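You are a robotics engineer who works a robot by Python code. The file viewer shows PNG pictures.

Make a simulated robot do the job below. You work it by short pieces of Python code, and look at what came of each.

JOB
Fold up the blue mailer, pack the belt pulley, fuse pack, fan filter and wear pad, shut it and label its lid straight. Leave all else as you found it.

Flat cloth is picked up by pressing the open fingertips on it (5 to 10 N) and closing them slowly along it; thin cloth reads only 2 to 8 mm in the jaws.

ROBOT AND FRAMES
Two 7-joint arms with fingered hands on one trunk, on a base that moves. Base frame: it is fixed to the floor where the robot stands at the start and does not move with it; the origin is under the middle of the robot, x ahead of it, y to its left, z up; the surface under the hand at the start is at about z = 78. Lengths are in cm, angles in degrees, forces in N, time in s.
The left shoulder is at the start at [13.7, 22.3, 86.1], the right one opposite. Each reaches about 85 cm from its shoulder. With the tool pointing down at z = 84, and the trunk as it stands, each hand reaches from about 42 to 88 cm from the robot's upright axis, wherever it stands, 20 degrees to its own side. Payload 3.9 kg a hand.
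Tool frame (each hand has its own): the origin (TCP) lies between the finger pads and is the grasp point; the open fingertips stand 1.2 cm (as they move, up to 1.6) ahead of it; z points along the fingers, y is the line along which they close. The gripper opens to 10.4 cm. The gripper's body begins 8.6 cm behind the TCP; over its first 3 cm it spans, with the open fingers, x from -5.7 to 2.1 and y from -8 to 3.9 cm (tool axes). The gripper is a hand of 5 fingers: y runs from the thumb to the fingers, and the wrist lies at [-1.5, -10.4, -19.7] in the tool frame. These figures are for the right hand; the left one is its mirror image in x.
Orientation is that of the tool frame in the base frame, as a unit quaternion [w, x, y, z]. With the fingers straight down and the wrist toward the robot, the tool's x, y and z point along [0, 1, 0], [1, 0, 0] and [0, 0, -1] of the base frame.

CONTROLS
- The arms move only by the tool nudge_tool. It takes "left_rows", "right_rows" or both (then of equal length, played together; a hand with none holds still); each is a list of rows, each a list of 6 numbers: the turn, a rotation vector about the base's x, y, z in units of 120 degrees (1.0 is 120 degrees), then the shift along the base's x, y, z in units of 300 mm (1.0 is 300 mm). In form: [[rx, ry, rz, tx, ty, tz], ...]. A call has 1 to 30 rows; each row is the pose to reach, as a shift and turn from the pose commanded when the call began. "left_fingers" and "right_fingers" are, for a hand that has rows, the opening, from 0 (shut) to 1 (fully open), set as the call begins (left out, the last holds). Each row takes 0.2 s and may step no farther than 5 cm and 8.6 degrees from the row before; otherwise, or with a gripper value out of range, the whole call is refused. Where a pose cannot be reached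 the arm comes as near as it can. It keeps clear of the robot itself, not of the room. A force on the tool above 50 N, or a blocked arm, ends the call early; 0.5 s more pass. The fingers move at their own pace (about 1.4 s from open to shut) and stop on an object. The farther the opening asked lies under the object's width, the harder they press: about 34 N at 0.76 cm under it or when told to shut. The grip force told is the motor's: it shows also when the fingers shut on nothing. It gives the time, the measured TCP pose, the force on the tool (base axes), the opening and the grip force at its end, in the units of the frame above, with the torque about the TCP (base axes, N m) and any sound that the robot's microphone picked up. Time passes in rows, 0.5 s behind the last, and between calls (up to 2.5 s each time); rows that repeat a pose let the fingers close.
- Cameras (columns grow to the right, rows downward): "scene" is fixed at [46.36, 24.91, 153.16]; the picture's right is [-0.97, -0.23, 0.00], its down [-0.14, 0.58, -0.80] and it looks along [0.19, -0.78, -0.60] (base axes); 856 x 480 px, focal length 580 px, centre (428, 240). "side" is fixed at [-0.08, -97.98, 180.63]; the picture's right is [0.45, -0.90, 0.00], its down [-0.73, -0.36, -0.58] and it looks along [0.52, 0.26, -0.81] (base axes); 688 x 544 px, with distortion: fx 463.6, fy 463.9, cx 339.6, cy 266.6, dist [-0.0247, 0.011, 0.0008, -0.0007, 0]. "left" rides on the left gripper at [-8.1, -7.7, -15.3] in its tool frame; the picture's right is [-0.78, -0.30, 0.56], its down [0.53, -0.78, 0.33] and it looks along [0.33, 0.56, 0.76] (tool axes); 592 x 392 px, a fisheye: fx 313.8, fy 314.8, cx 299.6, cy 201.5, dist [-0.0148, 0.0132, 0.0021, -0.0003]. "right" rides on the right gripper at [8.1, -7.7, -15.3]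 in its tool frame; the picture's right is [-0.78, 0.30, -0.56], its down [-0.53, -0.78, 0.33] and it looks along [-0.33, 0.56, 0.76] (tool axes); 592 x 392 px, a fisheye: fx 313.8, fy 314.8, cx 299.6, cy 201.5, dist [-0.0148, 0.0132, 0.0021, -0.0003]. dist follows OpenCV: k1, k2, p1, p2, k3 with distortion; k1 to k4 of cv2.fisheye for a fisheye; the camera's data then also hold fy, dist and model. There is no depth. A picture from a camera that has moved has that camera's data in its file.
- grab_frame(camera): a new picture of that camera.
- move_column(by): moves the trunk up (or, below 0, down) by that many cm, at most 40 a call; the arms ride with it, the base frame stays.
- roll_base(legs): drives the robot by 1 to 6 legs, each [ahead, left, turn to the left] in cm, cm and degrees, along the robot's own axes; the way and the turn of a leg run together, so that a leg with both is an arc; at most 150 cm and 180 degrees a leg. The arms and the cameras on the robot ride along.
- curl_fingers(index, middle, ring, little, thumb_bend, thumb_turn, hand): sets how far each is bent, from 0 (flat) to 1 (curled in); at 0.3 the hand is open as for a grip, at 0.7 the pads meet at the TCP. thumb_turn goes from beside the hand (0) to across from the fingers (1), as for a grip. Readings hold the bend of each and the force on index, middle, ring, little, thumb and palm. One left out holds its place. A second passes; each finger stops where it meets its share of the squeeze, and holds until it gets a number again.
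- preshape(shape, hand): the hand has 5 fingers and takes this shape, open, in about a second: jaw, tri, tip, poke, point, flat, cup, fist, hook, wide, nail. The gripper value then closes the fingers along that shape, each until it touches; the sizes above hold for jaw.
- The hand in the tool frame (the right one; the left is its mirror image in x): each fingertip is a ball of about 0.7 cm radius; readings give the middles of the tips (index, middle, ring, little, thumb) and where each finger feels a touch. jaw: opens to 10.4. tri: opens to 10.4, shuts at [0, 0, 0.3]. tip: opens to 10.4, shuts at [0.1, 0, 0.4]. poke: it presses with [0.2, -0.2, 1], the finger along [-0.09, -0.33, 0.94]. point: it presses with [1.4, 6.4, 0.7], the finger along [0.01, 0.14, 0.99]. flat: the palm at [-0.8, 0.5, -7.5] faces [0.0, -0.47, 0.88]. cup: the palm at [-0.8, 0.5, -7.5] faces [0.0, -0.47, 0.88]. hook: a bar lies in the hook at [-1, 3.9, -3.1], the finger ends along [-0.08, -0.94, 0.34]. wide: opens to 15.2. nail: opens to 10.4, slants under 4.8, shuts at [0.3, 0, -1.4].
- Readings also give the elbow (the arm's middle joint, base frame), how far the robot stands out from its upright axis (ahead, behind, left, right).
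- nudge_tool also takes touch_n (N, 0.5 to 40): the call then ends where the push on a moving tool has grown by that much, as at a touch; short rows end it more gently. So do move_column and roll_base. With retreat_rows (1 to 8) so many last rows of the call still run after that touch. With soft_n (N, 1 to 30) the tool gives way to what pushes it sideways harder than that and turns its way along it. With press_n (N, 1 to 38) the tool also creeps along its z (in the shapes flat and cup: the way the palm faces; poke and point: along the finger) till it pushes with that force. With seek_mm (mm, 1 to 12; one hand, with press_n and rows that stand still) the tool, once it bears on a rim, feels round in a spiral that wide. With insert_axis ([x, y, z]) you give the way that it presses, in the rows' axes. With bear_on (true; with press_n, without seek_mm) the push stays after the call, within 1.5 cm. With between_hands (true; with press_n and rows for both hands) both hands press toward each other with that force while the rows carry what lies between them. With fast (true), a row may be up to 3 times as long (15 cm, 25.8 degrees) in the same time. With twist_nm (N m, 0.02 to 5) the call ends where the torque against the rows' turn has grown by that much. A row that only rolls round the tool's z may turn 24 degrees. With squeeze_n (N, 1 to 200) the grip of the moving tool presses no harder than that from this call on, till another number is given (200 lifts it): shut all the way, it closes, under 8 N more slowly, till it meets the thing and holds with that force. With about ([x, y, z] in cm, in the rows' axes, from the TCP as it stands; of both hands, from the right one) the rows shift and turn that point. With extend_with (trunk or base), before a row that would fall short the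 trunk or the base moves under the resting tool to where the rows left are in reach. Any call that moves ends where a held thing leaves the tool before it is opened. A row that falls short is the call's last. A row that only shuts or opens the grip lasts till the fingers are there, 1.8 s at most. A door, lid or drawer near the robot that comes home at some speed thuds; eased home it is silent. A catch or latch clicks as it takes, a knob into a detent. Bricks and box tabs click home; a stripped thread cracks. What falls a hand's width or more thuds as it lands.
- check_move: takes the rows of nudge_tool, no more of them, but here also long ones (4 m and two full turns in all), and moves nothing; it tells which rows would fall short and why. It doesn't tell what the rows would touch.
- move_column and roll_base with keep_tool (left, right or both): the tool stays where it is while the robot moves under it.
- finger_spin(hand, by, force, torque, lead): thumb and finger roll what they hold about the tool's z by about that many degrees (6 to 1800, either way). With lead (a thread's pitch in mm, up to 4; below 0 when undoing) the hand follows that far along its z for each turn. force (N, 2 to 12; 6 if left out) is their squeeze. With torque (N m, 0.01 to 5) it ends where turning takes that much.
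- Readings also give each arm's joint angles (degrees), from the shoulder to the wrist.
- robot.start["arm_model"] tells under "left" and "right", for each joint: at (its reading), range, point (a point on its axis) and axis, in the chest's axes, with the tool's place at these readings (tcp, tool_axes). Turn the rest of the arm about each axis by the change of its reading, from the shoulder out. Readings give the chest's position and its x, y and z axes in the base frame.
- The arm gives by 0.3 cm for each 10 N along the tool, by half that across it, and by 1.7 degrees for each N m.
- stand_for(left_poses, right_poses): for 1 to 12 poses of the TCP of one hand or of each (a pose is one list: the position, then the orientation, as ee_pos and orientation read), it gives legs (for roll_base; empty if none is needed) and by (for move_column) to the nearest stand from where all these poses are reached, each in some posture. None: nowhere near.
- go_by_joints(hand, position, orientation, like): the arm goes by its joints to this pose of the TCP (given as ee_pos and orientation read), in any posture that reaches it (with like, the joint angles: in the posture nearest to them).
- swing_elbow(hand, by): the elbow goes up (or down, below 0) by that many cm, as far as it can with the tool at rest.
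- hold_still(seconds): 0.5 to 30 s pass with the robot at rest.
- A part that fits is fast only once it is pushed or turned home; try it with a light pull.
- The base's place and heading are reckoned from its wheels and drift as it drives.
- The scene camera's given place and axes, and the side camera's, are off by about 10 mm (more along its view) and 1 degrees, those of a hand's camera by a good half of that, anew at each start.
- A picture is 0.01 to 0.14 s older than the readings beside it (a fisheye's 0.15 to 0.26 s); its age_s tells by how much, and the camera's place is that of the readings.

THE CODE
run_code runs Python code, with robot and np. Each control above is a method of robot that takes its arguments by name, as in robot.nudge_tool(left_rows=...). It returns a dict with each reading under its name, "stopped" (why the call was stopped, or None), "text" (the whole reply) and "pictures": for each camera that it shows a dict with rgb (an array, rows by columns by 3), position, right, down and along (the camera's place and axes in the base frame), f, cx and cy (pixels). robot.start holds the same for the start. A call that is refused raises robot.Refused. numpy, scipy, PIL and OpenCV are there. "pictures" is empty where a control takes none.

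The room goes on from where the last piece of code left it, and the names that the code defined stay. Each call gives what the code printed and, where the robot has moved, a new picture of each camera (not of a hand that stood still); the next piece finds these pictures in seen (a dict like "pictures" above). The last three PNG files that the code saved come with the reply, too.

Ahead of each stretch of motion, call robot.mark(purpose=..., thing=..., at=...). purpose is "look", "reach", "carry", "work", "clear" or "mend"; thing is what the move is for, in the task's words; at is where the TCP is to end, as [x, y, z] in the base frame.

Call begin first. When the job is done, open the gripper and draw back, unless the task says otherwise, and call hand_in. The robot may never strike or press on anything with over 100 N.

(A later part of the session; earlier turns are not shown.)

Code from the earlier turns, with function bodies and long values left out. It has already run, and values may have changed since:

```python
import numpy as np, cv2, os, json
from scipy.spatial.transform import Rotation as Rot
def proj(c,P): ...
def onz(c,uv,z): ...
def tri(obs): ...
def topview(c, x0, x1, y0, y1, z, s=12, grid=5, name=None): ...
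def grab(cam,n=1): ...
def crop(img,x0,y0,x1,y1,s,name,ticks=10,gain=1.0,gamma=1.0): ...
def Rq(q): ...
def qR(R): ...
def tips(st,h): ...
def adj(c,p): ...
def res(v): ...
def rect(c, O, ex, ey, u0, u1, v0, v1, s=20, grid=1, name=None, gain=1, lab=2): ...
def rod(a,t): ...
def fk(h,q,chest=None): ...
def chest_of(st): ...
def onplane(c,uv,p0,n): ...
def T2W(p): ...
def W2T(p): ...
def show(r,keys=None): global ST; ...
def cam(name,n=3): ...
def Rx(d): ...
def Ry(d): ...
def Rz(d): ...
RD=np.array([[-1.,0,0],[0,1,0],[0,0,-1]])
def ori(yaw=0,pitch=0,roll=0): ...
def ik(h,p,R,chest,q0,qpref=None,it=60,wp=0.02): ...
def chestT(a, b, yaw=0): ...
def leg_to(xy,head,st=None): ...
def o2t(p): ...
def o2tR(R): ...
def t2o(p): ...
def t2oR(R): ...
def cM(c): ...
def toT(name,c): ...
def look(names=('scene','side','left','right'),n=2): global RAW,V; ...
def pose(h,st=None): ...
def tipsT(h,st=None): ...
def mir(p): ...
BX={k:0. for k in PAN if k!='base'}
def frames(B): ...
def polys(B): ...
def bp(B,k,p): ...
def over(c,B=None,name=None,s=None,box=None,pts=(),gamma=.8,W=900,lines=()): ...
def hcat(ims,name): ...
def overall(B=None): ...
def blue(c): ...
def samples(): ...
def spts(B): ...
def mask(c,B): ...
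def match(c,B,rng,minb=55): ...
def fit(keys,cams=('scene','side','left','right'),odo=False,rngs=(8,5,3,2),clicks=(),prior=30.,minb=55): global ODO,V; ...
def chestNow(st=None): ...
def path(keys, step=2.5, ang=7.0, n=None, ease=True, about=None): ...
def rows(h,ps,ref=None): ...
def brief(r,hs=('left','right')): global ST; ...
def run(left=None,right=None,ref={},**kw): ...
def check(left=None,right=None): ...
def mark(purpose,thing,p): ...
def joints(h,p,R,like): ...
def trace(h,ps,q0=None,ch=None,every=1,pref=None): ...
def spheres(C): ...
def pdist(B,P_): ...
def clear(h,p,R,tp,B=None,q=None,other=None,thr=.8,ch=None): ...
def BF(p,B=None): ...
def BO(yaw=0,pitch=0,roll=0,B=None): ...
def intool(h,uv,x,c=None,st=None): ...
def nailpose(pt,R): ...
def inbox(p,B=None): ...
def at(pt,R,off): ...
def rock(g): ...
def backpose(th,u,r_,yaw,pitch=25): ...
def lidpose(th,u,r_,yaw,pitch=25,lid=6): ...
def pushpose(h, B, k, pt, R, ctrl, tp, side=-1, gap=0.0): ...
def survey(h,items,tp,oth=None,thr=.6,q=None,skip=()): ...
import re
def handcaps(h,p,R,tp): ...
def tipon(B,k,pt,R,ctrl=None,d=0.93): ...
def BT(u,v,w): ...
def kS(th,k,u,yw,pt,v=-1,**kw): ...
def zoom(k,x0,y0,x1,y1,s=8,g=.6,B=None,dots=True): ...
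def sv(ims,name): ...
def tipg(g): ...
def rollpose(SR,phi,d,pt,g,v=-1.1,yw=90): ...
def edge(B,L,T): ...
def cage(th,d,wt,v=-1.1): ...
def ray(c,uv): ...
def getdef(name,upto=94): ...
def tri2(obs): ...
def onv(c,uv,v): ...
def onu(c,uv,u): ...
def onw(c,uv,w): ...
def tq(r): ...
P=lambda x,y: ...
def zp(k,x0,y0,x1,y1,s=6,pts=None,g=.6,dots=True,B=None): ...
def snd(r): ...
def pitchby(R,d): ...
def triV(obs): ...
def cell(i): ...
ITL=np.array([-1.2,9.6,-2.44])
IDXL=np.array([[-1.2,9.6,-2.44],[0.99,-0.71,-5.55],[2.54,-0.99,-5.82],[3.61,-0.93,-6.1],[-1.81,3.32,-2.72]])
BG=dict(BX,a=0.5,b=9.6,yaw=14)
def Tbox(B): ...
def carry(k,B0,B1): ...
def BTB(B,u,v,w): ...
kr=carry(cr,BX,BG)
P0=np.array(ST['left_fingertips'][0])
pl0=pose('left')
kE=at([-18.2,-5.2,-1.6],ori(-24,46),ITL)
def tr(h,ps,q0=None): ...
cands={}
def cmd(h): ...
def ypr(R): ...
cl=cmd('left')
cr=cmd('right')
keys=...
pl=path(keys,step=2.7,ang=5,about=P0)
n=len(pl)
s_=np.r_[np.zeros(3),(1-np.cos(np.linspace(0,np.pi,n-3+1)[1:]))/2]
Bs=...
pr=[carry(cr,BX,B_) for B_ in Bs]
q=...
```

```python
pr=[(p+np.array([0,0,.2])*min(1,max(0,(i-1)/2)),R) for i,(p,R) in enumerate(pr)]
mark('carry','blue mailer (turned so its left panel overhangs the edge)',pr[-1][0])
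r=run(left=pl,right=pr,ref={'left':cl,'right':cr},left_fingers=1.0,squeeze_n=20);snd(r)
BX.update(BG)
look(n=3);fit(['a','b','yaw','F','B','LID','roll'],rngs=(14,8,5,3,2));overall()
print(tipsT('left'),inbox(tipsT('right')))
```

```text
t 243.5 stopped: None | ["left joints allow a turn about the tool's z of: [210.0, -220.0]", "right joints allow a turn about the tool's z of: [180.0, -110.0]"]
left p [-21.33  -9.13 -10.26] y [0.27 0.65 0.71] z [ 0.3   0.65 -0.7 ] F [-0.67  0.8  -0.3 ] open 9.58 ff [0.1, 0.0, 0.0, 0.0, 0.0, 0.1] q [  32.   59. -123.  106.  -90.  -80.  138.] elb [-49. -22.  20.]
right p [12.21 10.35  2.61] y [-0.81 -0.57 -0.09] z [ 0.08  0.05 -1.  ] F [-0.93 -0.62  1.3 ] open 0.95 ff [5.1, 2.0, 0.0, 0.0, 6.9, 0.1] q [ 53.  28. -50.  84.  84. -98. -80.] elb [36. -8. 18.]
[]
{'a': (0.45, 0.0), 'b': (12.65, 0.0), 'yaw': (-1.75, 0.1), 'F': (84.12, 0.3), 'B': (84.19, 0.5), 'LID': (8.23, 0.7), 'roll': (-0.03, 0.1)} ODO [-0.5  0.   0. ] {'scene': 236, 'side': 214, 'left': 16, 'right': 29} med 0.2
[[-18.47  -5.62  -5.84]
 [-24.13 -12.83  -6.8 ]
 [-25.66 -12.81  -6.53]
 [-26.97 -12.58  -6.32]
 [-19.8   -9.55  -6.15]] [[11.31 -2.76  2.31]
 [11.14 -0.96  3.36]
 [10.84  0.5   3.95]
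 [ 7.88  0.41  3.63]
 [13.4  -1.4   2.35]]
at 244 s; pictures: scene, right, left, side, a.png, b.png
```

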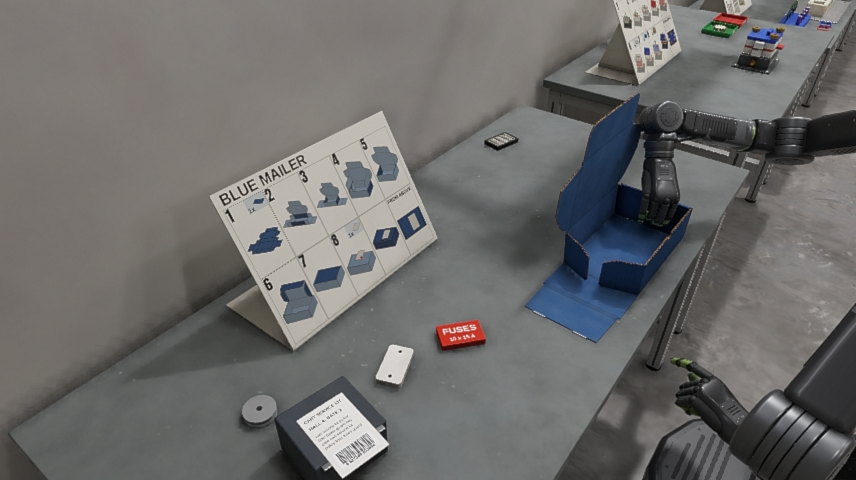

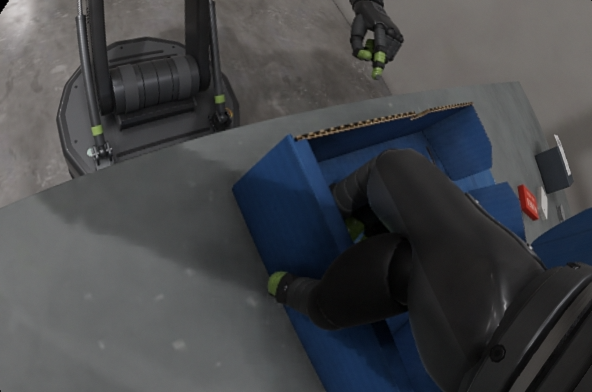

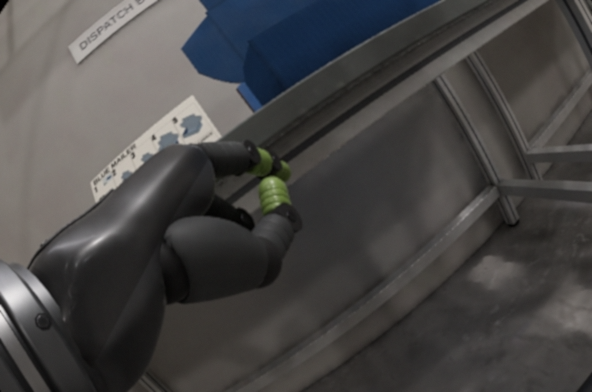

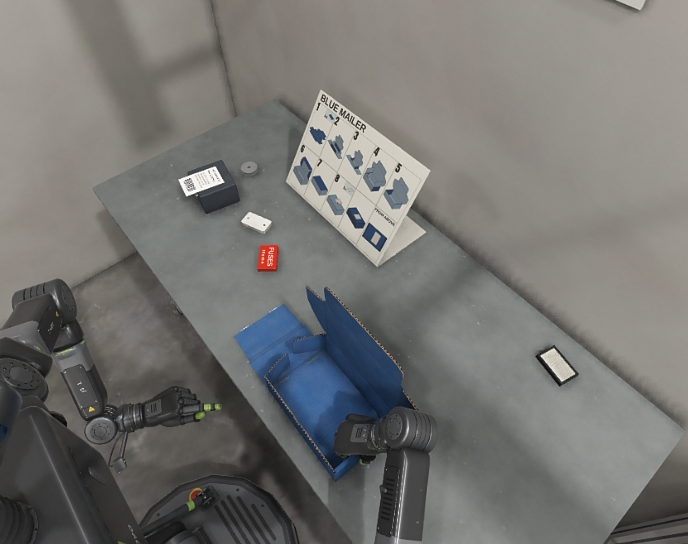

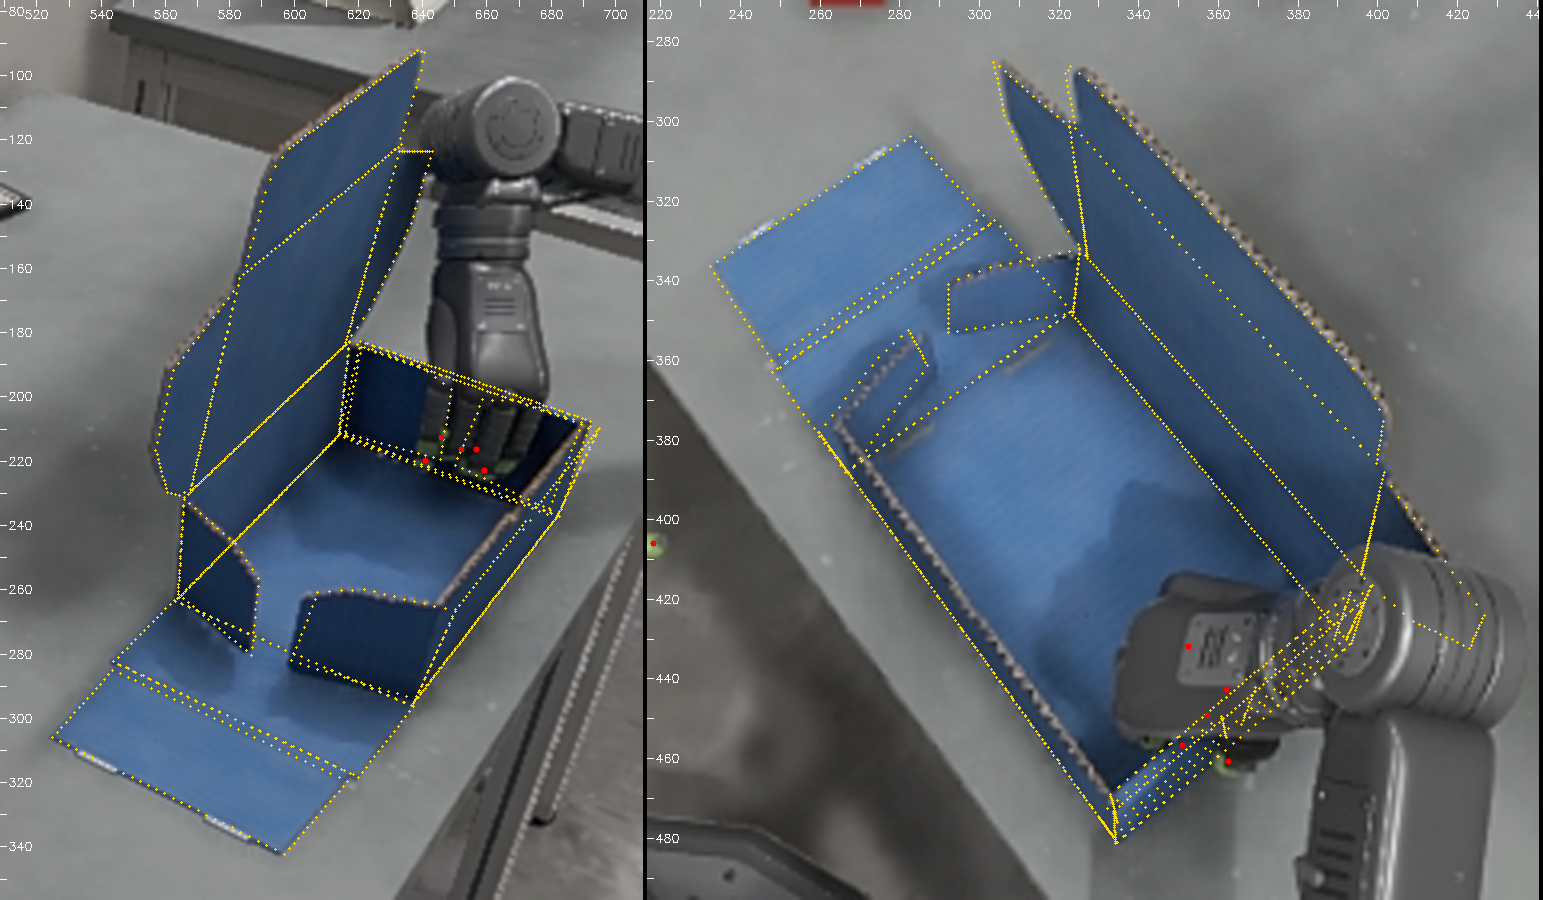

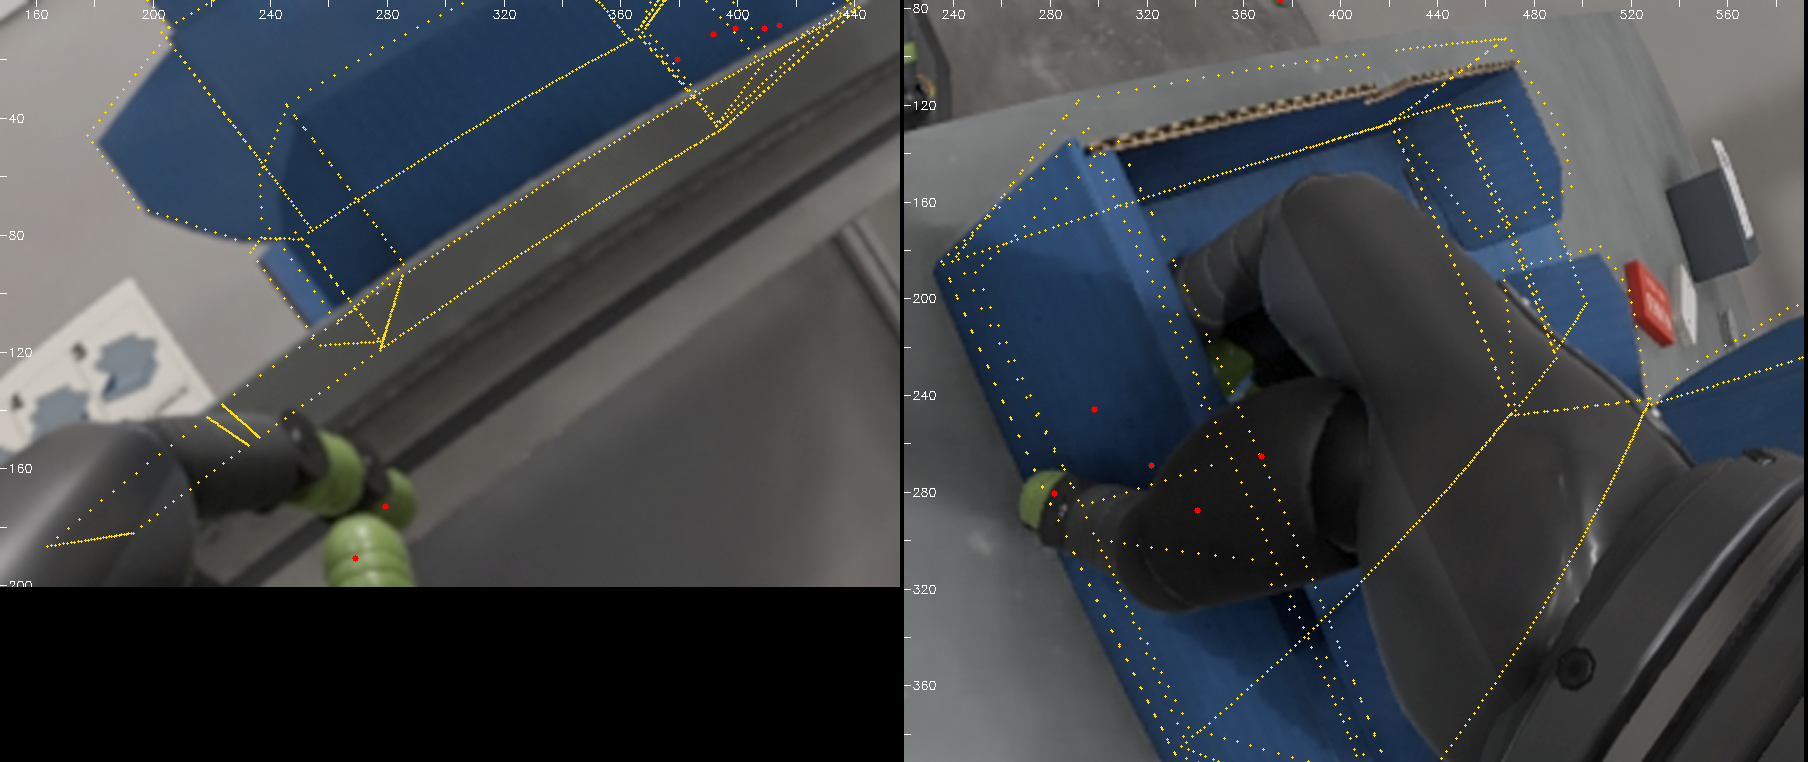

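```python
BX['F']=91
mark('carry','blue mailer (turned so its left panel overhangs the edge)',pose('right')[0])
r=robot.curl_fingers(hand='right',index=.82,middle=.8,ring=.76,thumb_bend=.78);brief(r,['right'])
mark('reach','left side wall of the blue mailer',pose('left')[0])
r=robot.curl_fingers(hand='left',index=0.0);brief(r)
print(r['left_fingertips'],r['left_bend'],r['right_bend'])
look(n=2)
best=None
for yw in range(-4,16,3):
    B1=dict(BX);c0=BT(12.3,-1.5,0);B1['yaw']=yw;t=c0-Rz(yw)@np.array([12.3,-1.5,0]);B1['a'],B1['b']=t[0],t[1]
    n_=sum(len(match(V[k],B1,2,55)[0]) for k in('scene','side'));print(yw,n_)
    if best is None or n_>best[0]: best=(n_,B1)
BX.update(best[1]);fit(['a','b','yaw','F','B','LID','roll'],rngs=(8,5,3,2));overall()
print(tipsT('left'),inbox(tipsT('right')))
```

```text
t 244.9 stopped: None | []
right p [12.24 10.35  2.6 ] y [-0.81 -0.58 -0.09] z [ 0.08  0.05 -1.  ] F [-1.83  0.19  1.7 ] open 0.82 ff [8.3, 8.0, 0.0, 0.0, 15.5, 0.1] q [ 53.  28. -50.  84.  84. -98. -80.] elb [36. -8. 18.]
t 246.2 stopped: None | []
left p [-21.34  -9.14 -10.26] y [0.27 0.65 0.71] z [ 0.3   0.65 -0.7 ] F [-0.8  -0.67 -0.3 ] open 4.64 ff [0.0, 0.0, 0.1, 0.1, 0.1, 0.0] q [  32.   59. -123.  106.  -90.  -80.  138.] elb [-49. -22.  20.]
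right p [12.33 10.27  2.57] y [-0.81 -0.58 -0.09] z [ 0.08  0.05 -1.  ] F [-0.88  1.04  1.6 ] open 0.8 ff [8.0, 8.5, 0.0, 0.0, 15.5, 0.0] q [ 53.  28. -50.  84.  84. -98. -80.] elb [36. -8. 18.]
[[-1.15, 9.23, -1.89], [0.98, -0.67, -5.66], [2.38, -0.89, -6.3], [3.67, -0.94, -6.7], [-1.66, 3.08, -2.68]] [0.05, 1.0, 1.0, 1.0, 0.99, 0.88] [0.71, 0.76, 0.76, 0.65, 0.68, 0.98]
-4 261
-1 498
2 310
5 225
8 201
11 135
14 86
{'a': (0.64, 0.0), 'b': (12.31, 0.0), 'yaw': (-1.01, 0.1), 'F': (93.84, 0.3), 'B': (83.35, 0.4), 'LID': (9.39, 0.5), 'roll': (-0.04, 0.1)} ODO [-0.5  0.   0. ] {'scene': 270, 'side': 213, 'left': 31, 'right': 69} med 0.22
[[-18.37  -4.86  -2.33]
 [-24.14 -12.83  -6.8 ]
 [-25.67 -12.82  -6.53]
 [-26.98 -12.59  -6.32]
 [-19.81  -9.55  -6.15]] [[11.4  -2.68  2.29]
 [11.2  -0.98  3.43]
 [10.49  0.41  3.68]
 [ 7.8   0.56  3.58]
 [13.32 -1.59  2.27]]
at 246 s; pictures: scene, left, side, a.png, b.png
```

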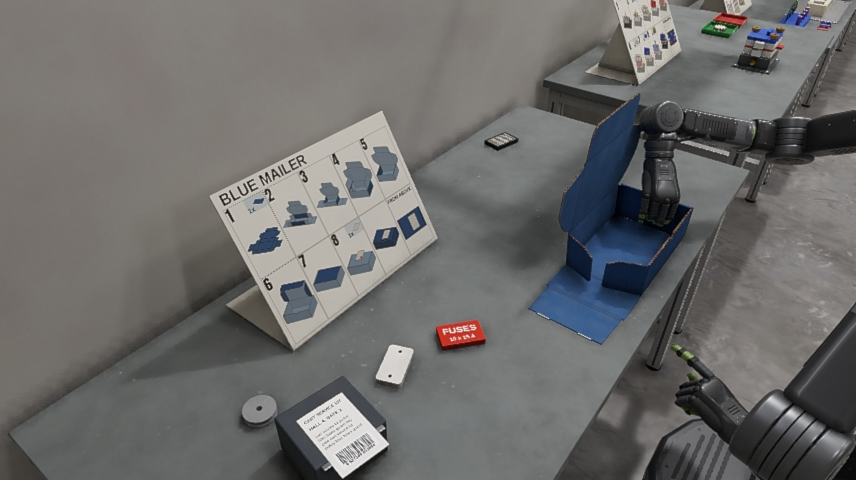

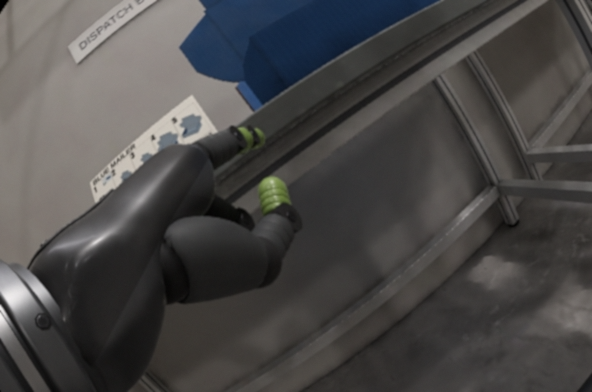

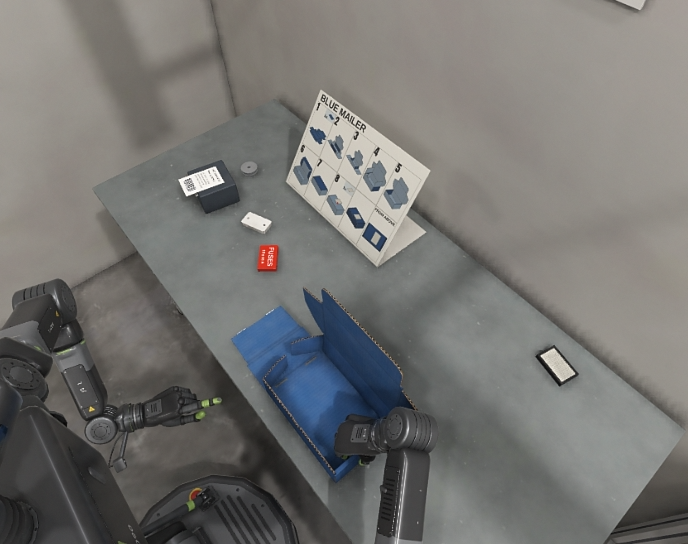

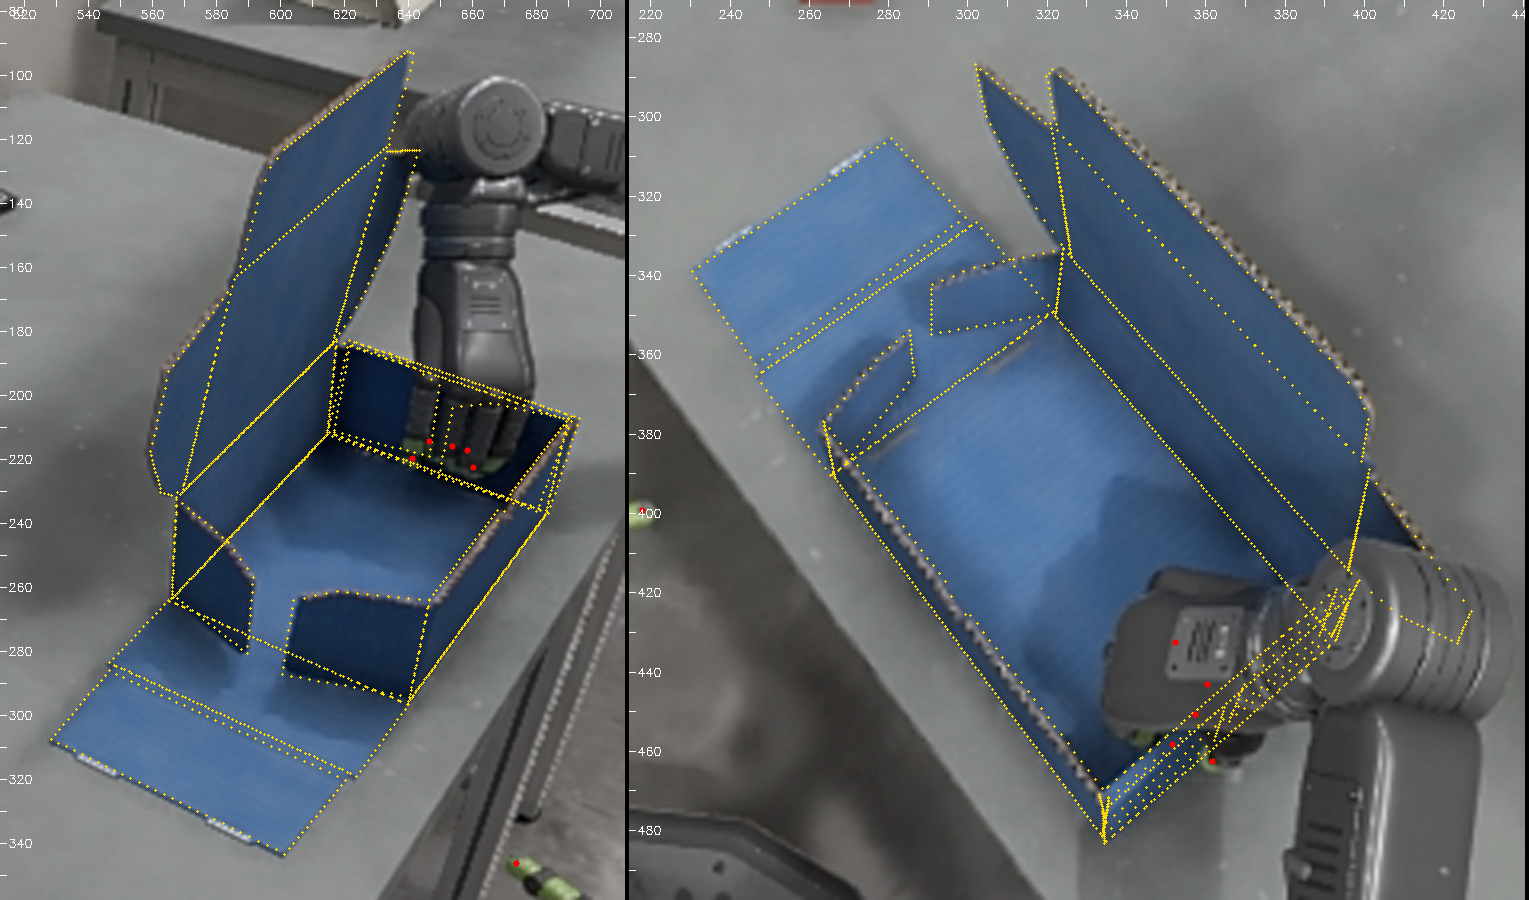

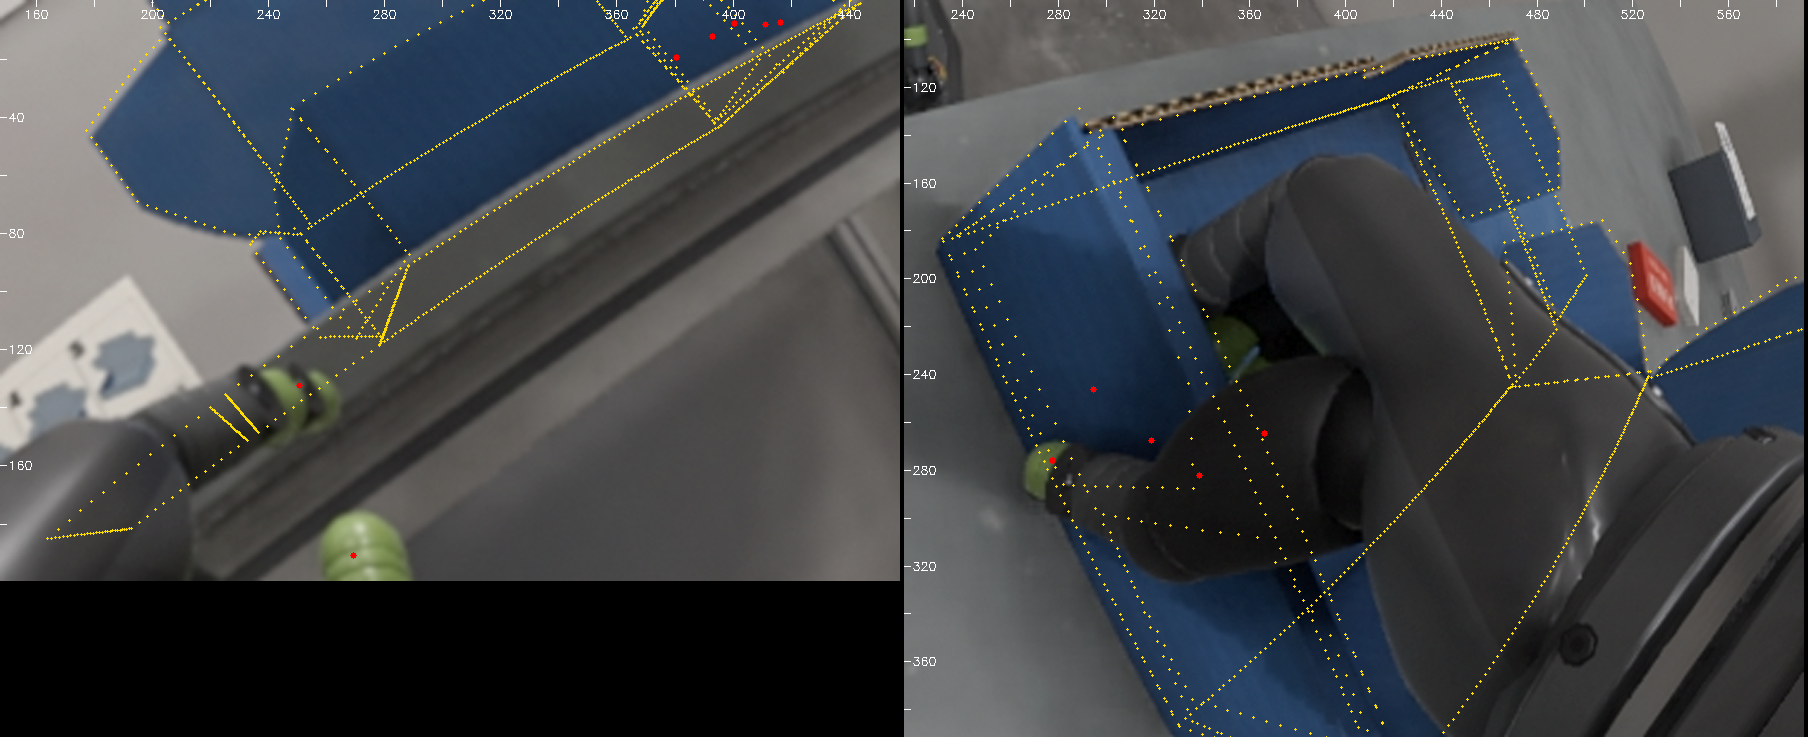

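```python
def refit(keys=('a','b','yaw','F','B','LID'),piv=(12.3,-1.5),yr=range(-15,16,2),n=2,**kw):
    look(n=n);best=None;c0=BT(*piv,0)
    for dy in yr:
        B1=dict(BX);B1['yaw']+=dy;t=c0-Rz(B1['yaw'])@np.array([*piv,0]);B1['a'],B1['b']=t[0],t[1]
        n_=sum(len(match(V[k],B1,2,55)[0]) for k in('scene','side'))
        if best is None or n_>best[0]: best=(n_,B1)
    BX.update(best[1]);fit(list(keys),**kw)
mark('carry','blue mailer (turned so its left panel overhangs the edge)',pose('right')[0])
r=robot.curl_fingers(hand='right',index=.85,middle=.71,ring=.71);brief(r,['right']);print(r['right_bend'])
BX['F']=92
refit(yr=range(-2,22,2),keys=('a','b','yaw','B','LID'));overall()
print(inbox(tipsT('right')),[BT(u,-8.1,0).round(1) for u in(-28.7,-20,-12.5)])
```

```text
t 247.2 stopped: None | []
right p [12.37 10.26  2.56] y [-0.81 -0.57 -0.09] z [ 0.08  0.05 -1.  ] F [-0.34 -0.47  2.2 ] open 0.72 ff [12.5, 0.0, 0.1, 0.0, 12.6, 0.0] q [ 53.  28. -50.  84.  84. -98. -80.] elb [36. -7. 18.]
[0.7, 0.71, 0.71, 0.65, 0.68, 0.99]
{'a': (0.32, 0.0), 'b': (10.89, 0.0), 'yaw': (4.98, 0.1), 'B': (83.82, 0.4), 'LID': (8.7, 0.5)} ODO [-0.5  0.   0. ] {'scene': 281, 'side': 208, 'left': 29, 'right': 58} med 0.29
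[[11.43 -2.7   2.28]
 [10.91 -1.02  2.5 ]
 [10.23  0.49  2.69]
 [ 8.32  1.12  3.58]
 [13.26 -1.55  2.29]] [array([-27.6,   0.3,   0. ]), array([-18.9,   1.1,   0. ]), array([-11.4,   1.7,   0. ])]
at 247 s; pictures: scene, left, side, a.png, b.png
```

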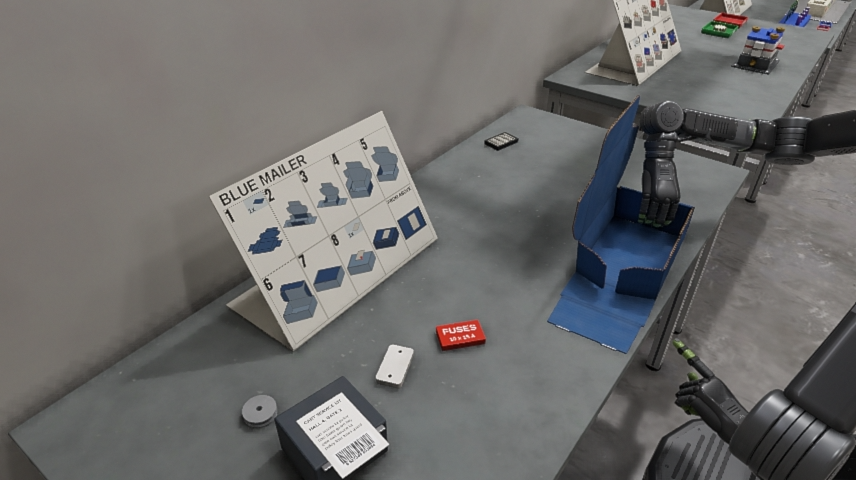

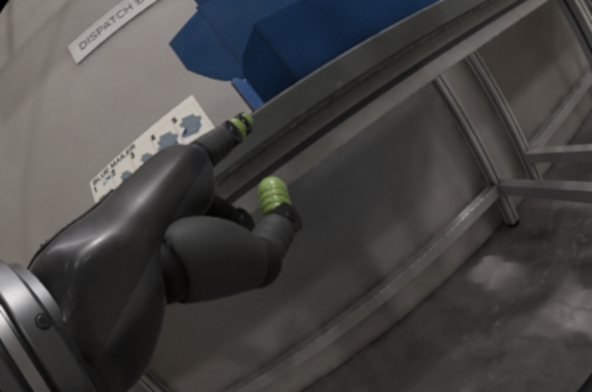

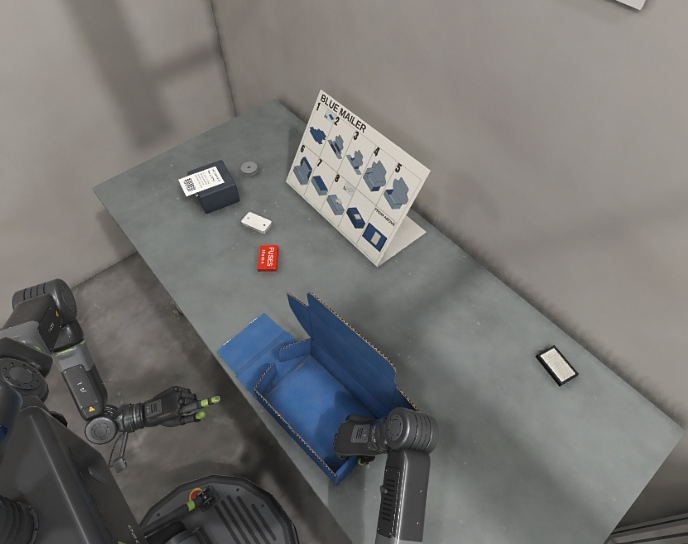

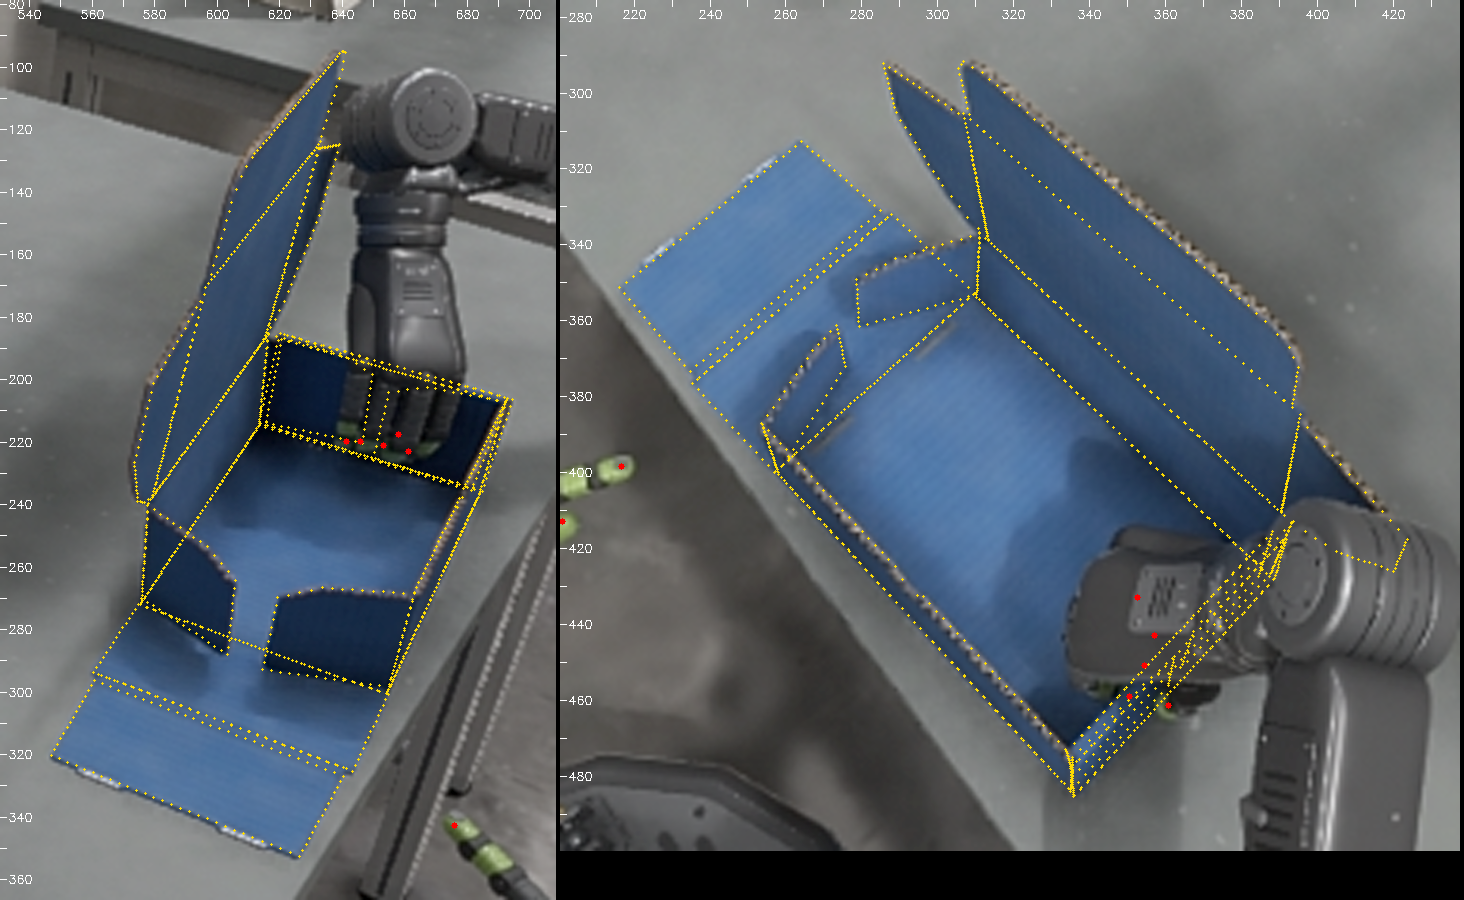

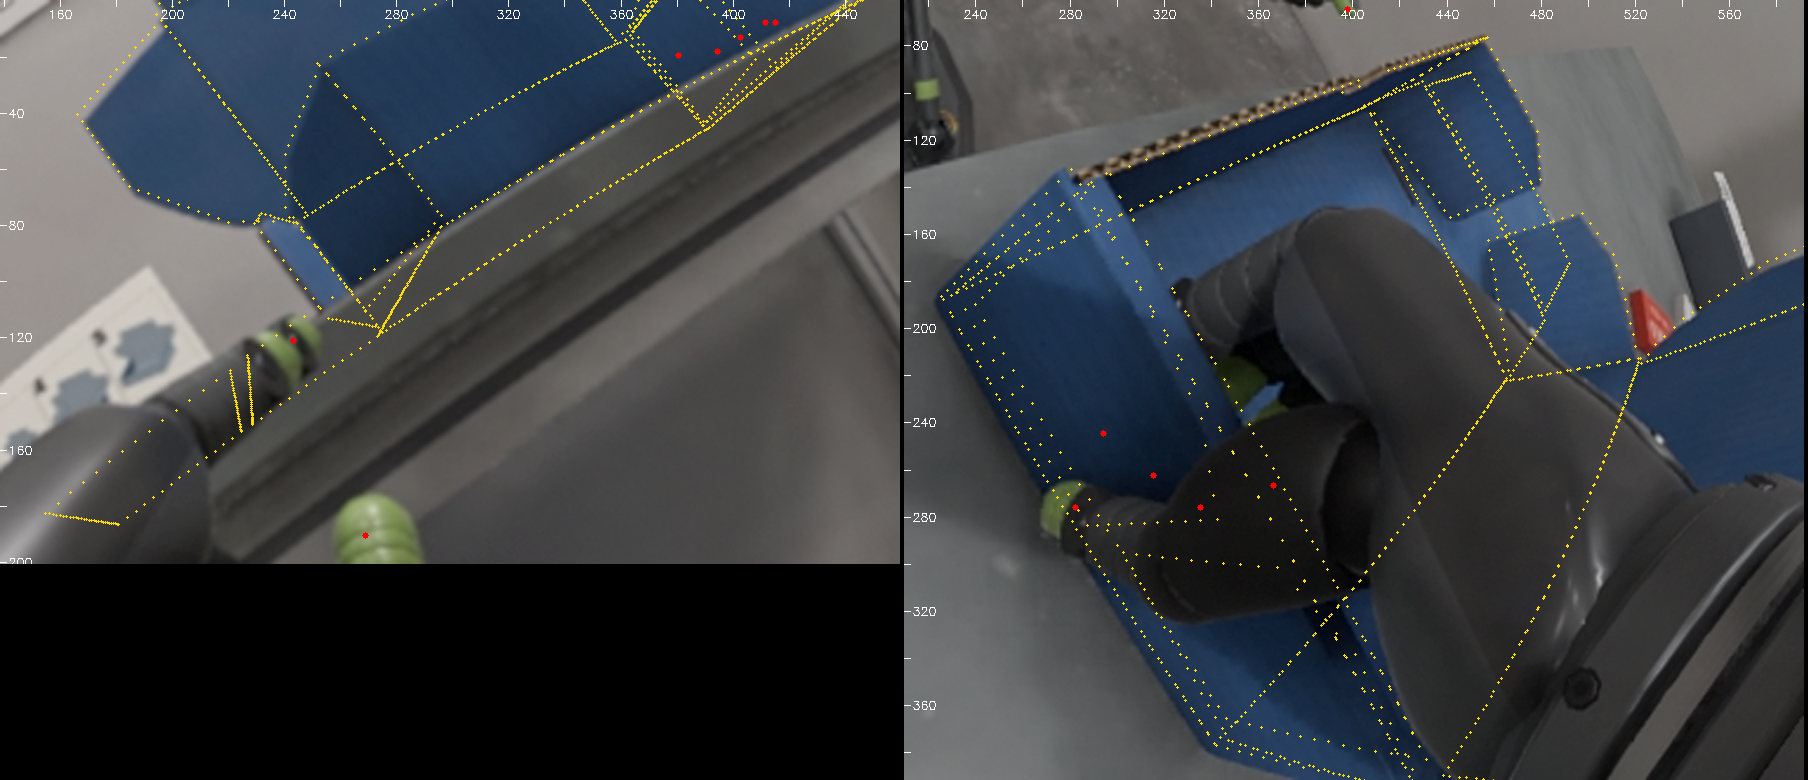

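```python
cr=cmd('right');k=(cr[0]+np.array([0,-3.2,.1]),Rz(2)@cr[1])
r=run(right=path([cr,k],n=6),ref={'right':cr});snd(r)
BX['b']-=3.2
refit(yr=range(-6,14,2),keys=('a','b','yaw','B','LID'));overall()
print(inbox(tipsT('right')),[BT(u,-8.1,0).round(1) for u in(-28.7,-20,-12.5)],tipsT('left')[0])
```

```text
t 248.7 stopped: None | ["right joints allow a turn about the tool's z of: [180.0, -120.0]"]
right p [12.38  7.13  2.51] y [-0.79 -0.6  -0.09] z [ 0.08  0.05 -1.  ] F [-0.5  -0.11  0.  ] open 0.67 ff [11.3, 0.0, 0.0, 0.1, 11.4, 0.1] q [ 50.  30. -50.  92.  85. -98. -77.] elb [38. -9. 17.]
[]
{'a': (0.16, 0.0), 'b': (6.07, 0.0), 'yaw': (13.72, 0.1), 'B': (84.29, 0.4), 'LID': (8.38, 0.5)} ODO [-0.5  0.   0. ] {'scene': 227, 'side': 174, 'left': 20, 'right': 68} med 0.59
[[11.48 -2.82  2.22]
 [11.16 -1.1   2.45]
 [10.6   0.52  2.43]
 [ 8.84  1.34  3.51]
 [13.29 -1.79  2.27]] [array([-25.8,  -8.6,   0. ]), array([-17.3,  -6.5,   0. ]), array([-10.1,  -4.8,   0. ])] [-18.3   -4.98  -1.38]
at 249 s; pictures: scene, right, side, a.png, b.png
```

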